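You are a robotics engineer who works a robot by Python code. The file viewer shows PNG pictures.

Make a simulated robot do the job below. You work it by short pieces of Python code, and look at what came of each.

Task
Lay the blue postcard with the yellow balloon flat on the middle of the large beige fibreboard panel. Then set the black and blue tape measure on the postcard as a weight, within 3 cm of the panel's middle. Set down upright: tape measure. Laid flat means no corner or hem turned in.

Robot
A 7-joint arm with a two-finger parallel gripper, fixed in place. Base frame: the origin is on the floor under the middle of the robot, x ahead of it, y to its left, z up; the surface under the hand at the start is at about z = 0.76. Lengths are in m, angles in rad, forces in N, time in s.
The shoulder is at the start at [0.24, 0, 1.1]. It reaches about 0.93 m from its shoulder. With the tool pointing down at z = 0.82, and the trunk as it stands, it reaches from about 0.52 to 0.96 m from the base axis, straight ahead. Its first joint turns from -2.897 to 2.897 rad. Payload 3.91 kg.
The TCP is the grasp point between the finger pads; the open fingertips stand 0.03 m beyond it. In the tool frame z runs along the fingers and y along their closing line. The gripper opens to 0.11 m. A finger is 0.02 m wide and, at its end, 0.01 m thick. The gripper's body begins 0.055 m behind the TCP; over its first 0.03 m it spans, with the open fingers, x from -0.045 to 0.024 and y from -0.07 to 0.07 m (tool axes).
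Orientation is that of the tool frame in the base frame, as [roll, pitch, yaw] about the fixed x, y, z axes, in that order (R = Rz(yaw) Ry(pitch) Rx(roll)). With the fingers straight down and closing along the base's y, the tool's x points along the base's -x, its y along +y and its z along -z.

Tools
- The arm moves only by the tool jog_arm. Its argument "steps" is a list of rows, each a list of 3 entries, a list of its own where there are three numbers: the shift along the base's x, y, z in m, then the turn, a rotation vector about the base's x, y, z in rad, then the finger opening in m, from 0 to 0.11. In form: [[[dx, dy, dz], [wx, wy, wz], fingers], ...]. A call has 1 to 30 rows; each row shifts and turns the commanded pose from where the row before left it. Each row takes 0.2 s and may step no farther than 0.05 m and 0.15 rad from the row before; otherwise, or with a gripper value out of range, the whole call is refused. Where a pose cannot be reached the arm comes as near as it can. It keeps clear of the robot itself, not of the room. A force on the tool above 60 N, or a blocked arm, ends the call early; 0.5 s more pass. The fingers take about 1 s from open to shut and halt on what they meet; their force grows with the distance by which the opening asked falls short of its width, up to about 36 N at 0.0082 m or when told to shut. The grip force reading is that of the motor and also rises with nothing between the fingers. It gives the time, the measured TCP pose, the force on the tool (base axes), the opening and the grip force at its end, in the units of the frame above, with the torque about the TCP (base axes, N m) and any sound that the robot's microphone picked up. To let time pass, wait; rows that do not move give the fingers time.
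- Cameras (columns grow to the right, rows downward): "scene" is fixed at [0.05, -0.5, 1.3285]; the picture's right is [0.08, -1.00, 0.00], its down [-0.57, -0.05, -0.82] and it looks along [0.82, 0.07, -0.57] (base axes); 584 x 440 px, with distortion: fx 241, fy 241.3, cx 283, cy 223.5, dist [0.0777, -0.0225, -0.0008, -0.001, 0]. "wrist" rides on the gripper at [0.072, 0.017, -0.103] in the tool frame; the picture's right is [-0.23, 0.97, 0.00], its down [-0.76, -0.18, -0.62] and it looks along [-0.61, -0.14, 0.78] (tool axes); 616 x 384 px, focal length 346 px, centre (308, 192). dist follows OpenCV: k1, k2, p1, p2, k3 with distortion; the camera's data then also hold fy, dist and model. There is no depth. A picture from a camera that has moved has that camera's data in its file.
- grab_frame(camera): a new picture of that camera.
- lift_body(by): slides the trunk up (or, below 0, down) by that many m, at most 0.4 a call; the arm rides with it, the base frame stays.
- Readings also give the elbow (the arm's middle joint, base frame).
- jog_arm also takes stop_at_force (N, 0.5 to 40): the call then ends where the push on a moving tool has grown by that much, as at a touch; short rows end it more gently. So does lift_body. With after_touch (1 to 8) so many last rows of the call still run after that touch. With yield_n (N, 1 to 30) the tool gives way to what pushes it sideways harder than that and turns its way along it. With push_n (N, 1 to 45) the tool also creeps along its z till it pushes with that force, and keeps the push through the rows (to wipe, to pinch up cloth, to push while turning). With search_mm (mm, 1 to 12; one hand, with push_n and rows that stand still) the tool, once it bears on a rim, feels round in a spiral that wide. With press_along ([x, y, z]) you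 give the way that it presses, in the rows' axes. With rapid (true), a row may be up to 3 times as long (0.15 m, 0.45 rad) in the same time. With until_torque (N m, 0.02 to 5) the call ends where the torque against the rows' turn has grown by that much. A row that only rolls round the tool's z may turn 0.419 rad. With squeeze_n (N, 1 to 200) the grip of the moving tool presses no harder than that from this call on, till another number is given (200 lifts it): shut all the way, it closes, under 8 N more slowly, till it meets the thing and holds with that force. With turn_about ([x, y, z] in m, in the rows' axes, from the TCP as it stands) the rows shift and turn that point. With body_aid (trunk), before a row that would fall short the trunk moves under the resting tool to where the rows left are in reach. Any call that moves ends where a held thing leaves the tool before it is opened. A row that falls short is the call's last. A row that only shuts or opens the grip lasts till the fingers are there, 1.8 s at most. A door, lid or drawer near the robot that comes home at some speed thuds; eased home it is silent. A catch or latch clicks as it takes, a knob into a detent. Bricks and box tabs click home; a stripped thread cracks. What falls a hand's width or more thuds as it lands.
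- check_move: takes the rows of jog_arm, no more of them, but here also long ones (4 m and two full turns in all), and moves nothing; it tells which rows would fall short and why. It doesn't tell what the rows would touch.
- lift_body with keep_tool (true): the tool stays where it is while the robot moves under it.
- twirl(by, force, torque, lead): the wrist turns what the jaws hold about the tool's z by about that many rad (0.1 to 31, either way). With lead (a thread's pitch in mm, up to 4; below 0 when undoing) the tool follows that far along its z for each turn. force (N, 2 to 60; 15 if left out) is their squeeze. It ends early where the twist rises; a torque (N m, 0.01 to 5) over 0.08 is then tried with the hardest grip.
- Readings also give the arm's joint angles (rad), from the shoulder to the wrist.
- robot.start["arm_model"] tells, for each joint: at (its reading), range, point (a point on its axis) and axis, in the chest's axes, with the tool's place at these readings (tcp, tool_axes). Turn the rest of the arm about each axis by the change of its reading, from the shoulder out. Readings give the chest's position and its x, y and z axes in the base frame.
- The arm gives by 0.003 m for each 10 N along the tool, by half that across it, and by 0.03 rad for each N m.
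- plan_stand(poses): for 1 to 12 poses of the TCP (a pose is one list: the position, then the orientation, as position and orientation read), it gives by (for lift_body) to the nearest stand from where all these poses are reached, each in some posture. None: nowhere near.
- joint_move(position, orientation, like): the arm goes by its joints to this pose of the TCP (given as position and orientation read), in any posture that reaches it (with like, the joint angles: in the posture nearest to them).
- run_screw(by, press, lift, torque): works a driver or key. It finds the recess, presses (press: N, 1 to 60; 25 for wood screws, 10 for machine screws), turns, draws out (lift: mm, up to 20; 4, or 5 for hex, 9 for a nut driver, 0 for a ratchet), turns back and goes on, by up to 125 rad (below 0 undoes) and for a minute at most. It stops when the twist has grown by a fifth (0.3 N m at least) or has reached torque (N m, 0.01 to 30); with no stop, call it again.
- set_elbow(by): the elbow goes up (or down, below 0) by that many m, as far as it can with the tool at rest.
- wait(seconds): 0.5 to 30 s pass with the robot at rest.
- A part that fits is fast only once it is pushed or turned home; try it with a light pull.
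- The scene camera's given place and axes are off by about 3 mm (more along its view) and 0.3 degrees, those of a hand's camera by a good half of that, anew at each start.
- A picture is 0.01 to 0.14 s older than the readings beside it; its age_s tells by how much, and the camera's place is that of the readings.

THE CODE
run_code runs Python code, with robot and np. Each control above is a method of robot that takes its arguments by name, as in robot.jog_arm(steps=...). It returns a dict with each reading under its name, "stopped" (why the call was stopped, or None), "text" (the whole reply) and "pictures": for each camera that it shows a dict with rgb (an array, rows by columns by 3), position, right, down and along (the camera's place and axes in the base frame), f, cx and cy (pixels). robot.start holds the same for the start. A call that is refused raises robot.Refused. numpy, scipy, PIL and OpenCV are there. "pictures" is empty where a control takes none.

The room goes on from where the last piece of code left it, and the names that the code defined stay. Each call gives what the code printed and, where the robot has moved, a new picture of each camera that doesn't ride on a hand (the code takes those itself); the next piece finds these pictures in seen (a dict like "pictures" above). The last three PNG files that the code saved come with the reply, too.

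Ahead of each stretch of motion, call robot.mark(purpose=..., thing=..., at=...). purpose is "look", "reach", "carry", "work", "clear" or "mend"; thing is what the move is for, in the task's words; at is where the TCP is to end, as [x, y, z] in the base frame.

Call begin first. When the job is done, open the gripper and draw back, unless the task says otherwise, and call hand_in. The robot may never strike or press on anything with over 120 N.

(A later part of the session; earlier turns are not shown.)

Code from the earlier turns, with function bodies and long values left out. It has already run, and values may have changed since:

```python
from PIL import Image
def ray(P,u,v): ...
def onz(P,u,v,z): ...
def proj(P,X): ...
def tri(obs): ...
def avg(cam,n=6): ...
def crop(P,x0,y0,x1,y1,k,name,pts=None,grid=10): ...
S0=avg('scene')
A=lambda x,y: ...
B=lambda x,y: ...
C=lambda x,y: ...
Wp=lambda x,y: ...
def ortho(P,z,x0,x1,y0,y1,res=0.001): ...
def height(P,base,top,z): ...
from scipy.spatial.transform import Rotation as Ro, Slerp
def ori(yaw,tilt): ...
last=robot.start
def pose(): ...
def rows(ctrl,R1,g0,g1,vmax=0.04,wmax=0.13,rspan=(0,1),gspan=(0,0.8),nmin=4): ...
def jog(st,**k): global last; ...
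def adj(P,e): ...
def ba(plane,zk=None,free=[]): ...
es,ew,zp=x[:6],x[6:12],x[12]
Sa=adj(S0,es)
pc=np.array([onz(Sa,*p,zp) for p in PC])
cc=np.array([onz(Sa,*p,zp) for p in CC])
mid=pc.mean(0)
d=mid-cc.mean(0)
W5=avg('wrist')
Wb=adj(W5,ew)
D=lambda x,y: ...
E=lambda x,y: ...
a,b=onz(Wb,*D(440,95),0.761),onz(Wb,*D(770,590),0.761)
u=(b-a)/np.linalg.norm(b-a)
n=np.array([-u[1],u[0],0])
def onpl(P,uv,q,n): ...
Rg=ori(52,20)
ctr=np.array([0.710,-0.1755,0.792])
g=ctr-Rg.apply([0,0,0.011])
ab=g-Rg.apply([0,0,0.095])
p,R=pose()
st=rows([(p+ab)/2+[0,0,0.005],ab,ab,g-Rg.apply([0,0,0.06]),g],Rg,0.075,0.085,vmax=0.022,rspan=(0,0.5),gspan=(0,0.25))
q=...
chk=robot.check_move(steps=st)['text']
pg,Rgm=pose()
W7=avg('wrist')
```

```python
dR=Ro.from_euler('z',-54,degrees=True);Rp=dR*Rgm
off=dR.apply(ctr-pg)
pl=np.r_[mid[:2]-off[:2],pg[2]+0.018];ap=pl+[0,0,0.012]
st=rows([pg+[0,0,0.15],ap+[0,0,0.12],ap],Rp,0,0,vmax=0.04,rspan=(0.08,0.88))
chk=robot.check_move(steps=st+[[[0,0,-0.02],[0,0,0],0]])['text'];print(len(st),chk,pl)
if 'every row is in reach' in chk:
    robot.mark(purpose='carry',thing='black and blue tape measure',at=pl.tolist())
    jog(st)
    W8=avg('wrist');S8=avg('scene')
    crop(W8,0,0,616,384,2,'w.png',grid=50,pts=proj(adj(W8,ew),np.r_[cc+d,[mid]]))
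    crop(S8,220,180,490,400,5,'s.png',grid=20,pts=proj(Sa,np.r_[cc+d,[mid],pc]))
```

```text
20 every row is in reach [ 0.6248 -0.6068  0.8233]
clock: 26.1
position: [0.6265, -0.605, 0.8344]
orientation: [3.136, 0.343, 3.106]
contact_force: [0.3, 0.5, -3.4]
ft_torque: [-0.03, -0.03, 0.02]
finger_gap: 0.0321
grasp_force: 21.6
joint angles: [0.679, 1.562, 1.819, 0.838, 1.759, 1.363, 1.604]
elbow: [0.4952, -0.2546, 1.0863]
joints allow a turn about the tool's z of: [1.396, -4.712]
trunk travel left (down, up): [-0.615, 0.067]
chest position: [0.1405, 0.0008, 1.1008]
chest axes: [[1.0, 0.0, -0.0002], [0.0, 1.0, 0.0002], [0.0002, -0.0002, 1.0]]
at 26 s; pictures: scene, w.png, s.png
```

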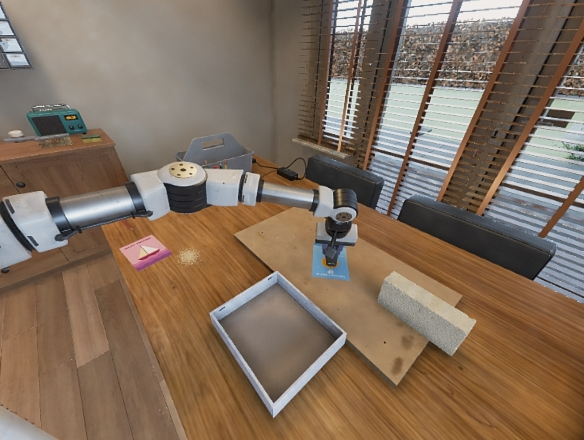

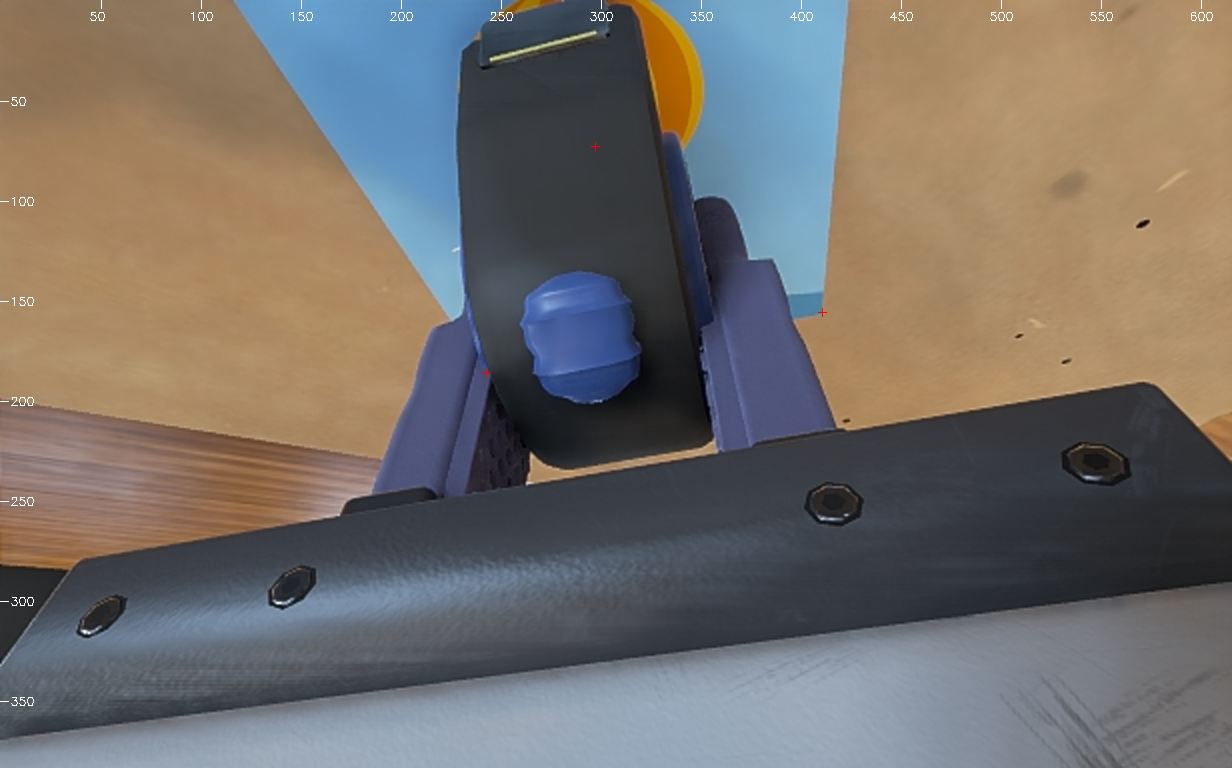

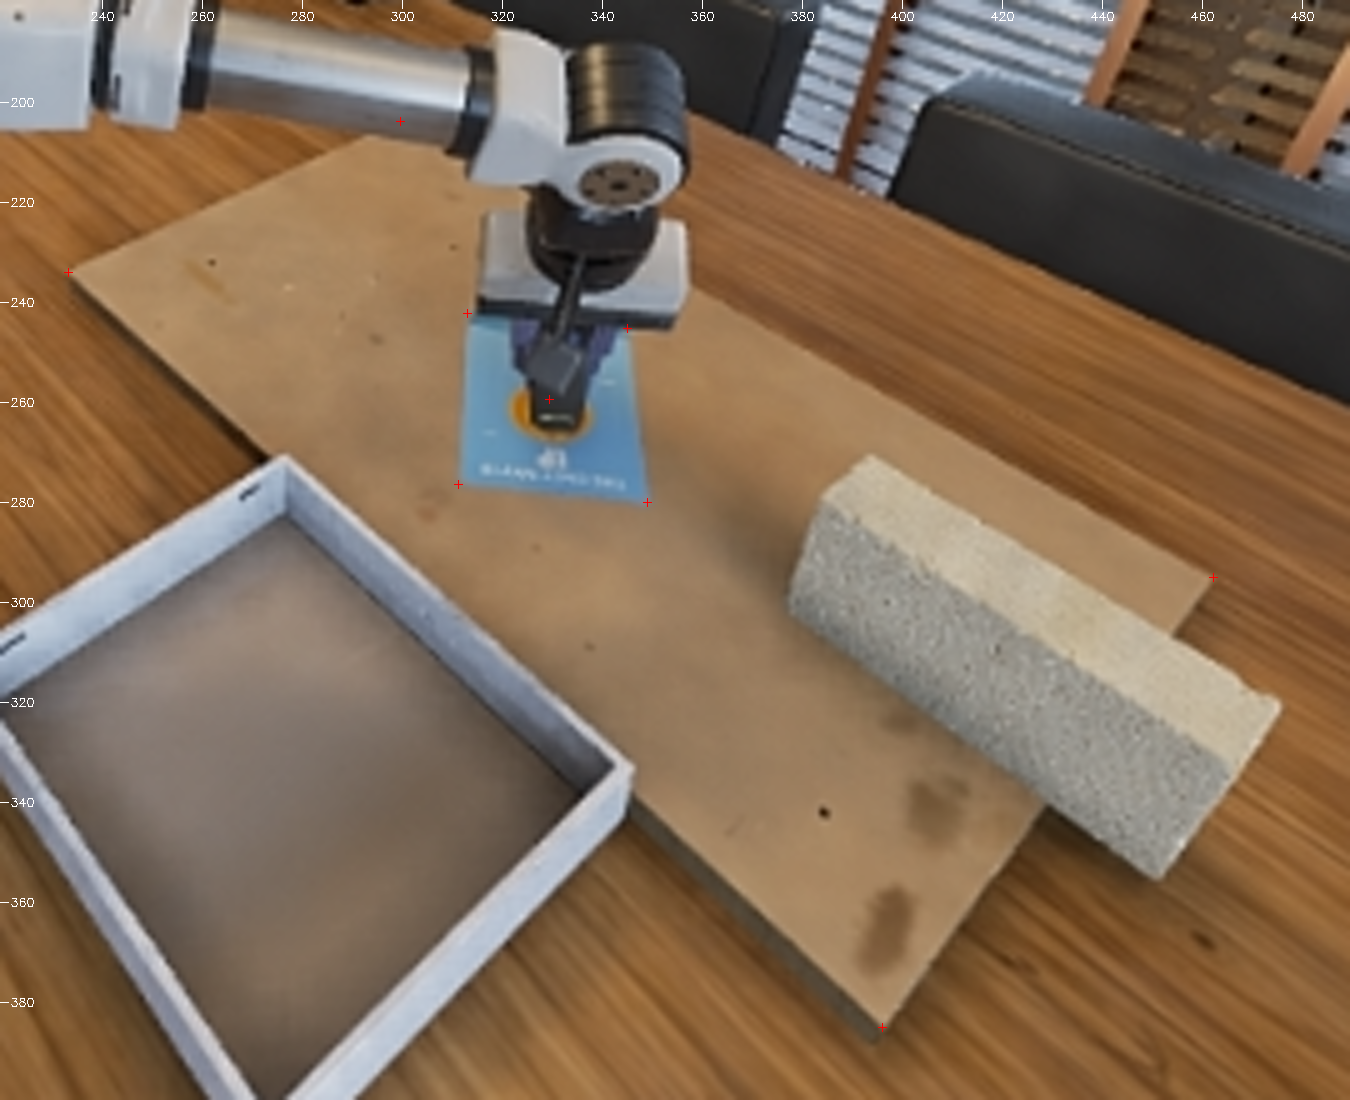

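```python
jog([[[0,0,-0.002],[0,0,0],0.0]]*11,stop_at_force=4)
W9=avg('wrist')
crop(W9,0,0,616,384,2,'w.png',grid=50)
```

```text
clock: 28.1
position: [0.6266, -0.6058, 0.8231]
orientation: [3.138, 0.343, 3.106]
contact_force: [-0.3, 0.5, -2.5]
ft_torque: [0.01, -0.02, 0.03]
finger_gap: 0.0321
grasp_force: 21.4
joint angles: [0.684, 1.548, 1.824, 0.827, 1.765, 1.351, 1.602]
elbow: [0.499, -0.2527, 1.0832]
joints allow a turn about the tool's z of: [1.396, -4.712]
trunk travel left (down, up): [-0.616, 0.067]
chest position: [0.1405, 0.0009, 1.1008]
chest axes: [[1.0, 0.0, -0.0001], [0.0, 1.0, 0.0001], [0.0001, -0.0001, 1.0]]
stopped in row 8: the force on the tool changed by as much as was asked; the commanded pose now lies on the row's line, as far along as the tool got
at 28 s; pictures: scene, w.png
```

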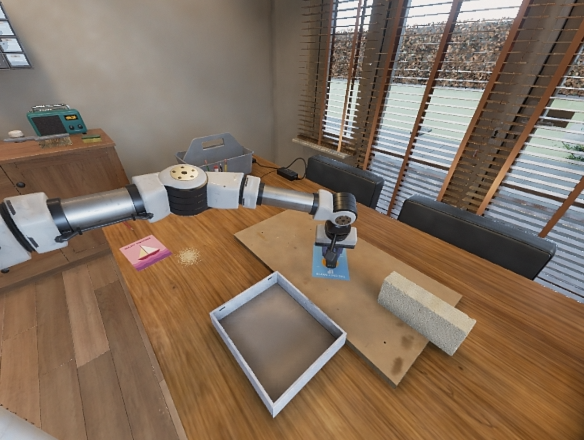

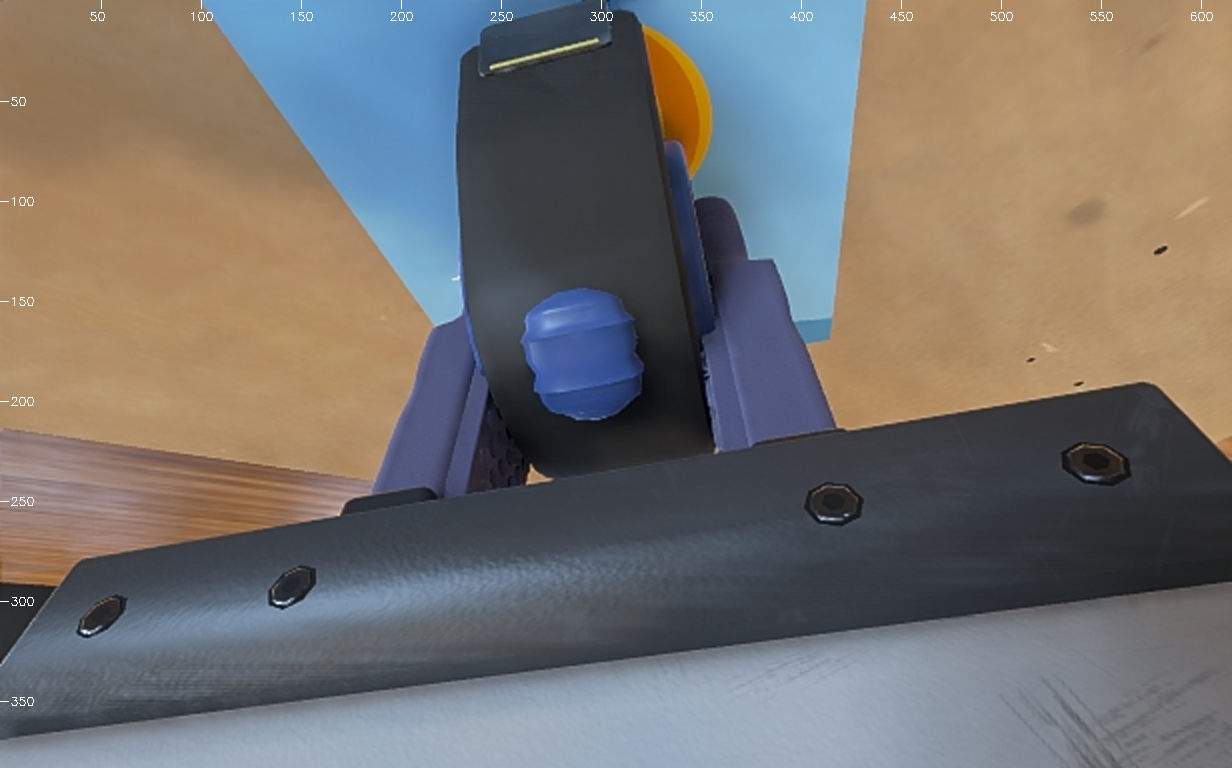

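```python
jog([[[0,0,-0.0006],[0,0,0],0.0]]*2)
p,R=pose();end=p+np.array([-0.07,0.07,0.17])
robot.mark(purpose='clear',thing='black and blue tape measure',at=end.tolist())
jog([[[0,0,0],[0,0,0],0.08]])
if last['finger_gap']>0.07:
    p,R=pose()
    jog(rows([p+[-0.02,0,0.08],p+[-0.035,0,0.14],end],None,0.08,0.08,vmax=0.035))
W10=avg('wrist');S10=avg('scene')
crop(W10,0,0,616,384,2,'w.png',grid=50,pts=proj(adj(W10,ew),np.r_[cc+d,[mid]]))
crop(S10,290,215,380,295,12,'s.png',grid=10,pts=proj(Sa,np.r_[cc+d,[mid],pc]))
```

```text
clock: 28.7
position: [0.6272, -0.6058, 0.8229]
orientation: [3.138, 0.342, 3.106]
contact_force: [-0.8, -0.6, -2.7]
ft_torque: [0.02, 0.02, -0.01]
finger_gap: 0.0321
grasp_force: 21.2
joint angles: [0.686, 1.546, 1.824, 0.824, 1.765, 1.349, 1.604]
elbow: [0.4965, -0.257, 1.0817]
joints allow a turn about the tool's z of: [1.396, -4.712]
trunk travel left (down, up): [-0.616, 0.067]
chest position: [0.1405, 0.0009, 1.1008]
chest axes: [[1.0, 0.0, -0.0002], [0.0, 1.0, 0.0002], [0.0002, -0.0002, 1.0]]
clock: 29.9
position: [0.6258, -0.6067, 0.8241]
orientation: [3.138, 0.343, 3.106]
contact_force: [1.3, 0.1, 0.3]
mean force: [0.16, 0.02, -0.69]
ft_torque: [0.02, -0.01, 0.03]
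finger_gap: 0.0803
grasp_force: 0.0
joint angles: [0.686, 1.546, 1.824, 0.826, 1.766, 1.349, 1.602]
elbow: [0.4965, -0.257, 1.0817]
joints allow a turn about the tool's z of: [1.396, -4.712]
trunk travel left (down, up): [-0.616, 0.067]
chest position: [0.1403, -0.0015, 1.1007]
chest axes: [[1.0, 0.0, 0.0], [0.0, 1.0, 0.0], [0.0, 0.0, 1.0]]
clock: 32.2
position: [0.5581, -0.5338, 0.9937]
orientation: [3.139, 0.345, 3.107]
contact_force: [1.1, 0.2, -0.4]
ft_torque: [-0.02, -0.02, -0.05]
finger_gap: 0.0803
grasp_force: 0.0
joint angles: [0.421, 1.847, 1.672, 1.414, 1.618, 1.592, 1.356]
elbow: [0.5425, -0.1736, 1.195]
joints allow a turn about the tool's z of: [1.571, -4.363]
trunk travel left (down, up): [-0.616, 0.067]
chest position: [0.1403, -0.0016, 1.1007]
chest axes: [[1.0, 0.0, 0.0], [0.0, 1.0, 0.0001], [0.0, -0.0001, 1.0]]
at 32 s; pictures: scene, w.png, s.png
```

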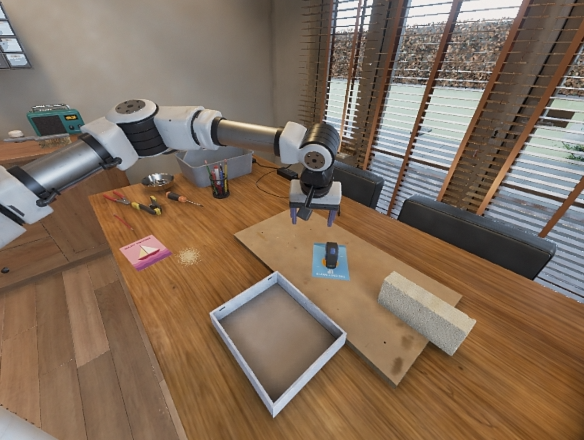

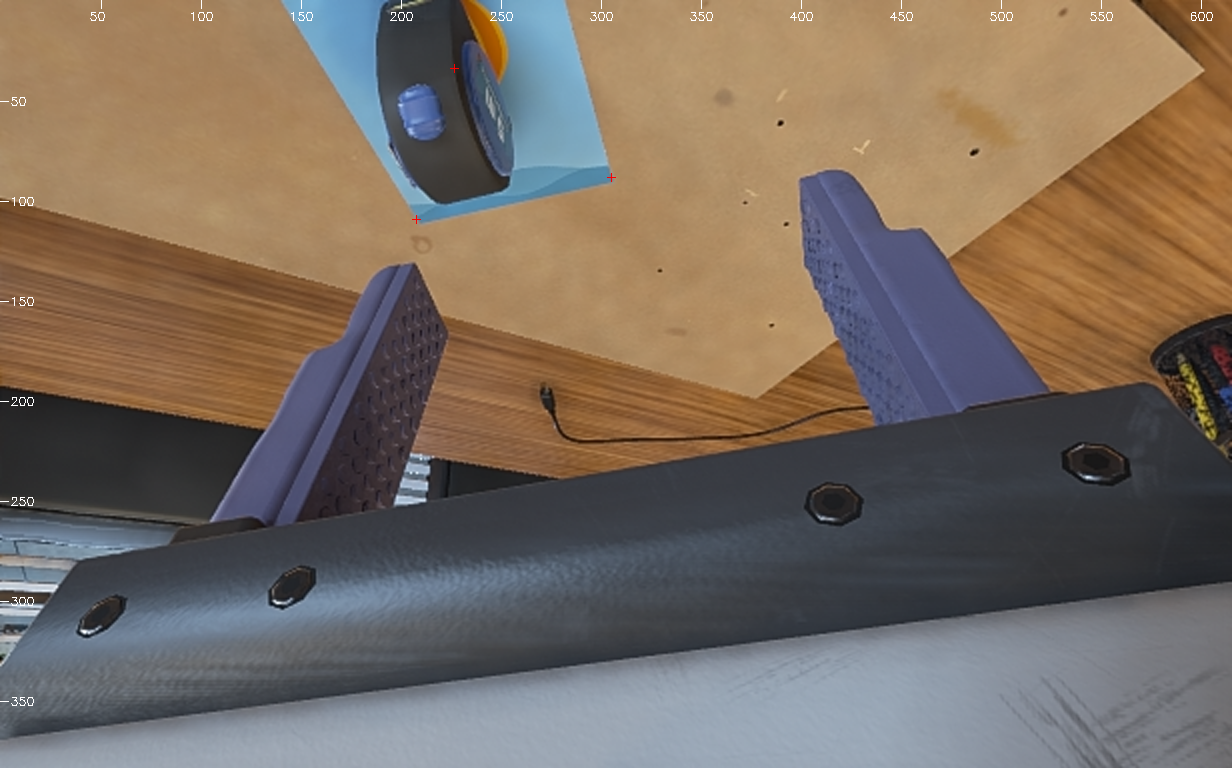

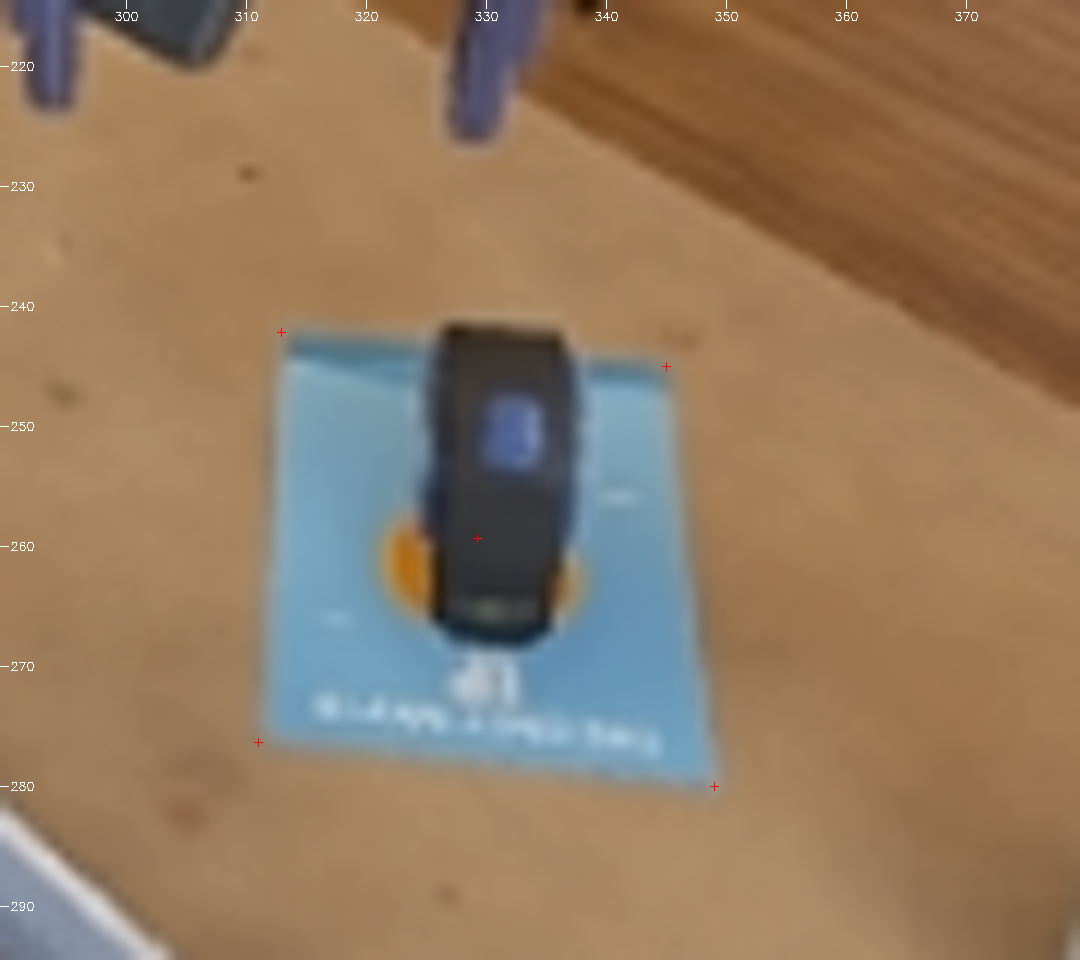

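```python
F=lambda x,y:(290+x/12-.5,215+y/12-.5)
c2=np.array([onz(Sa,*F(*q),zp) for q in [(284,332),(669,366),(717,788),(263,742)]])
print('card',c2.mean(0)-mid,np.linalg.norm(c2-np.roll(c2,1,0),axis=1))
sl=onz(Sa,*F(492,609),zp+0.008);print('tape centre - mid',sl+dR.apply(ctr-[0.686,-0.2069,0.7685])-mid)
Wc=adj(W10,ew);print('panel corners',onz(Wc,*Wp(1204,70),zp),onz(Wc,*Wp(756,398),zp),pc[:2])
S11=avg('scene')
Image.fromarray(np.vstack([S0['rgb'][120:430,70:500],S11['rgb'][120:430,70:500]])).resize((860,1240),Image.LANCZOS).save('a.png')
```

```text
card [-0.0001 -0.0009  0.    ] [0.1613 0.1113 0.1604 0.1108]
tape centre - mid [ 0.005  -0.0014  0.0315]
panel corners [ 0.7406 -0.2581  0.7787] [ 0.9819 -0.4997  0.7787] [[ 0.7351 -0.262   0.7787]
 [ 0.9771 -0.501   0.7787]]
at 32 s; pictures: a.png
```

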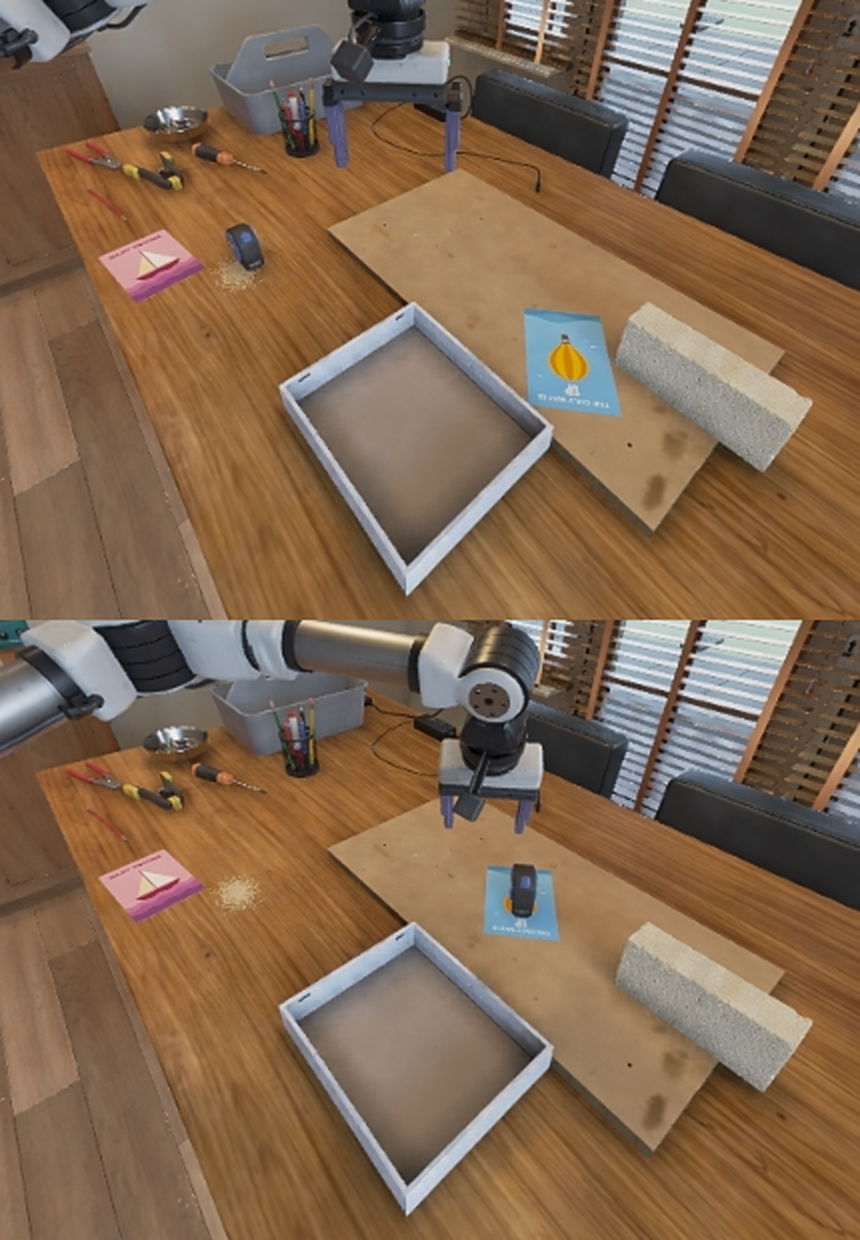

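Request:
hand_in()

```text
Handed in.
```

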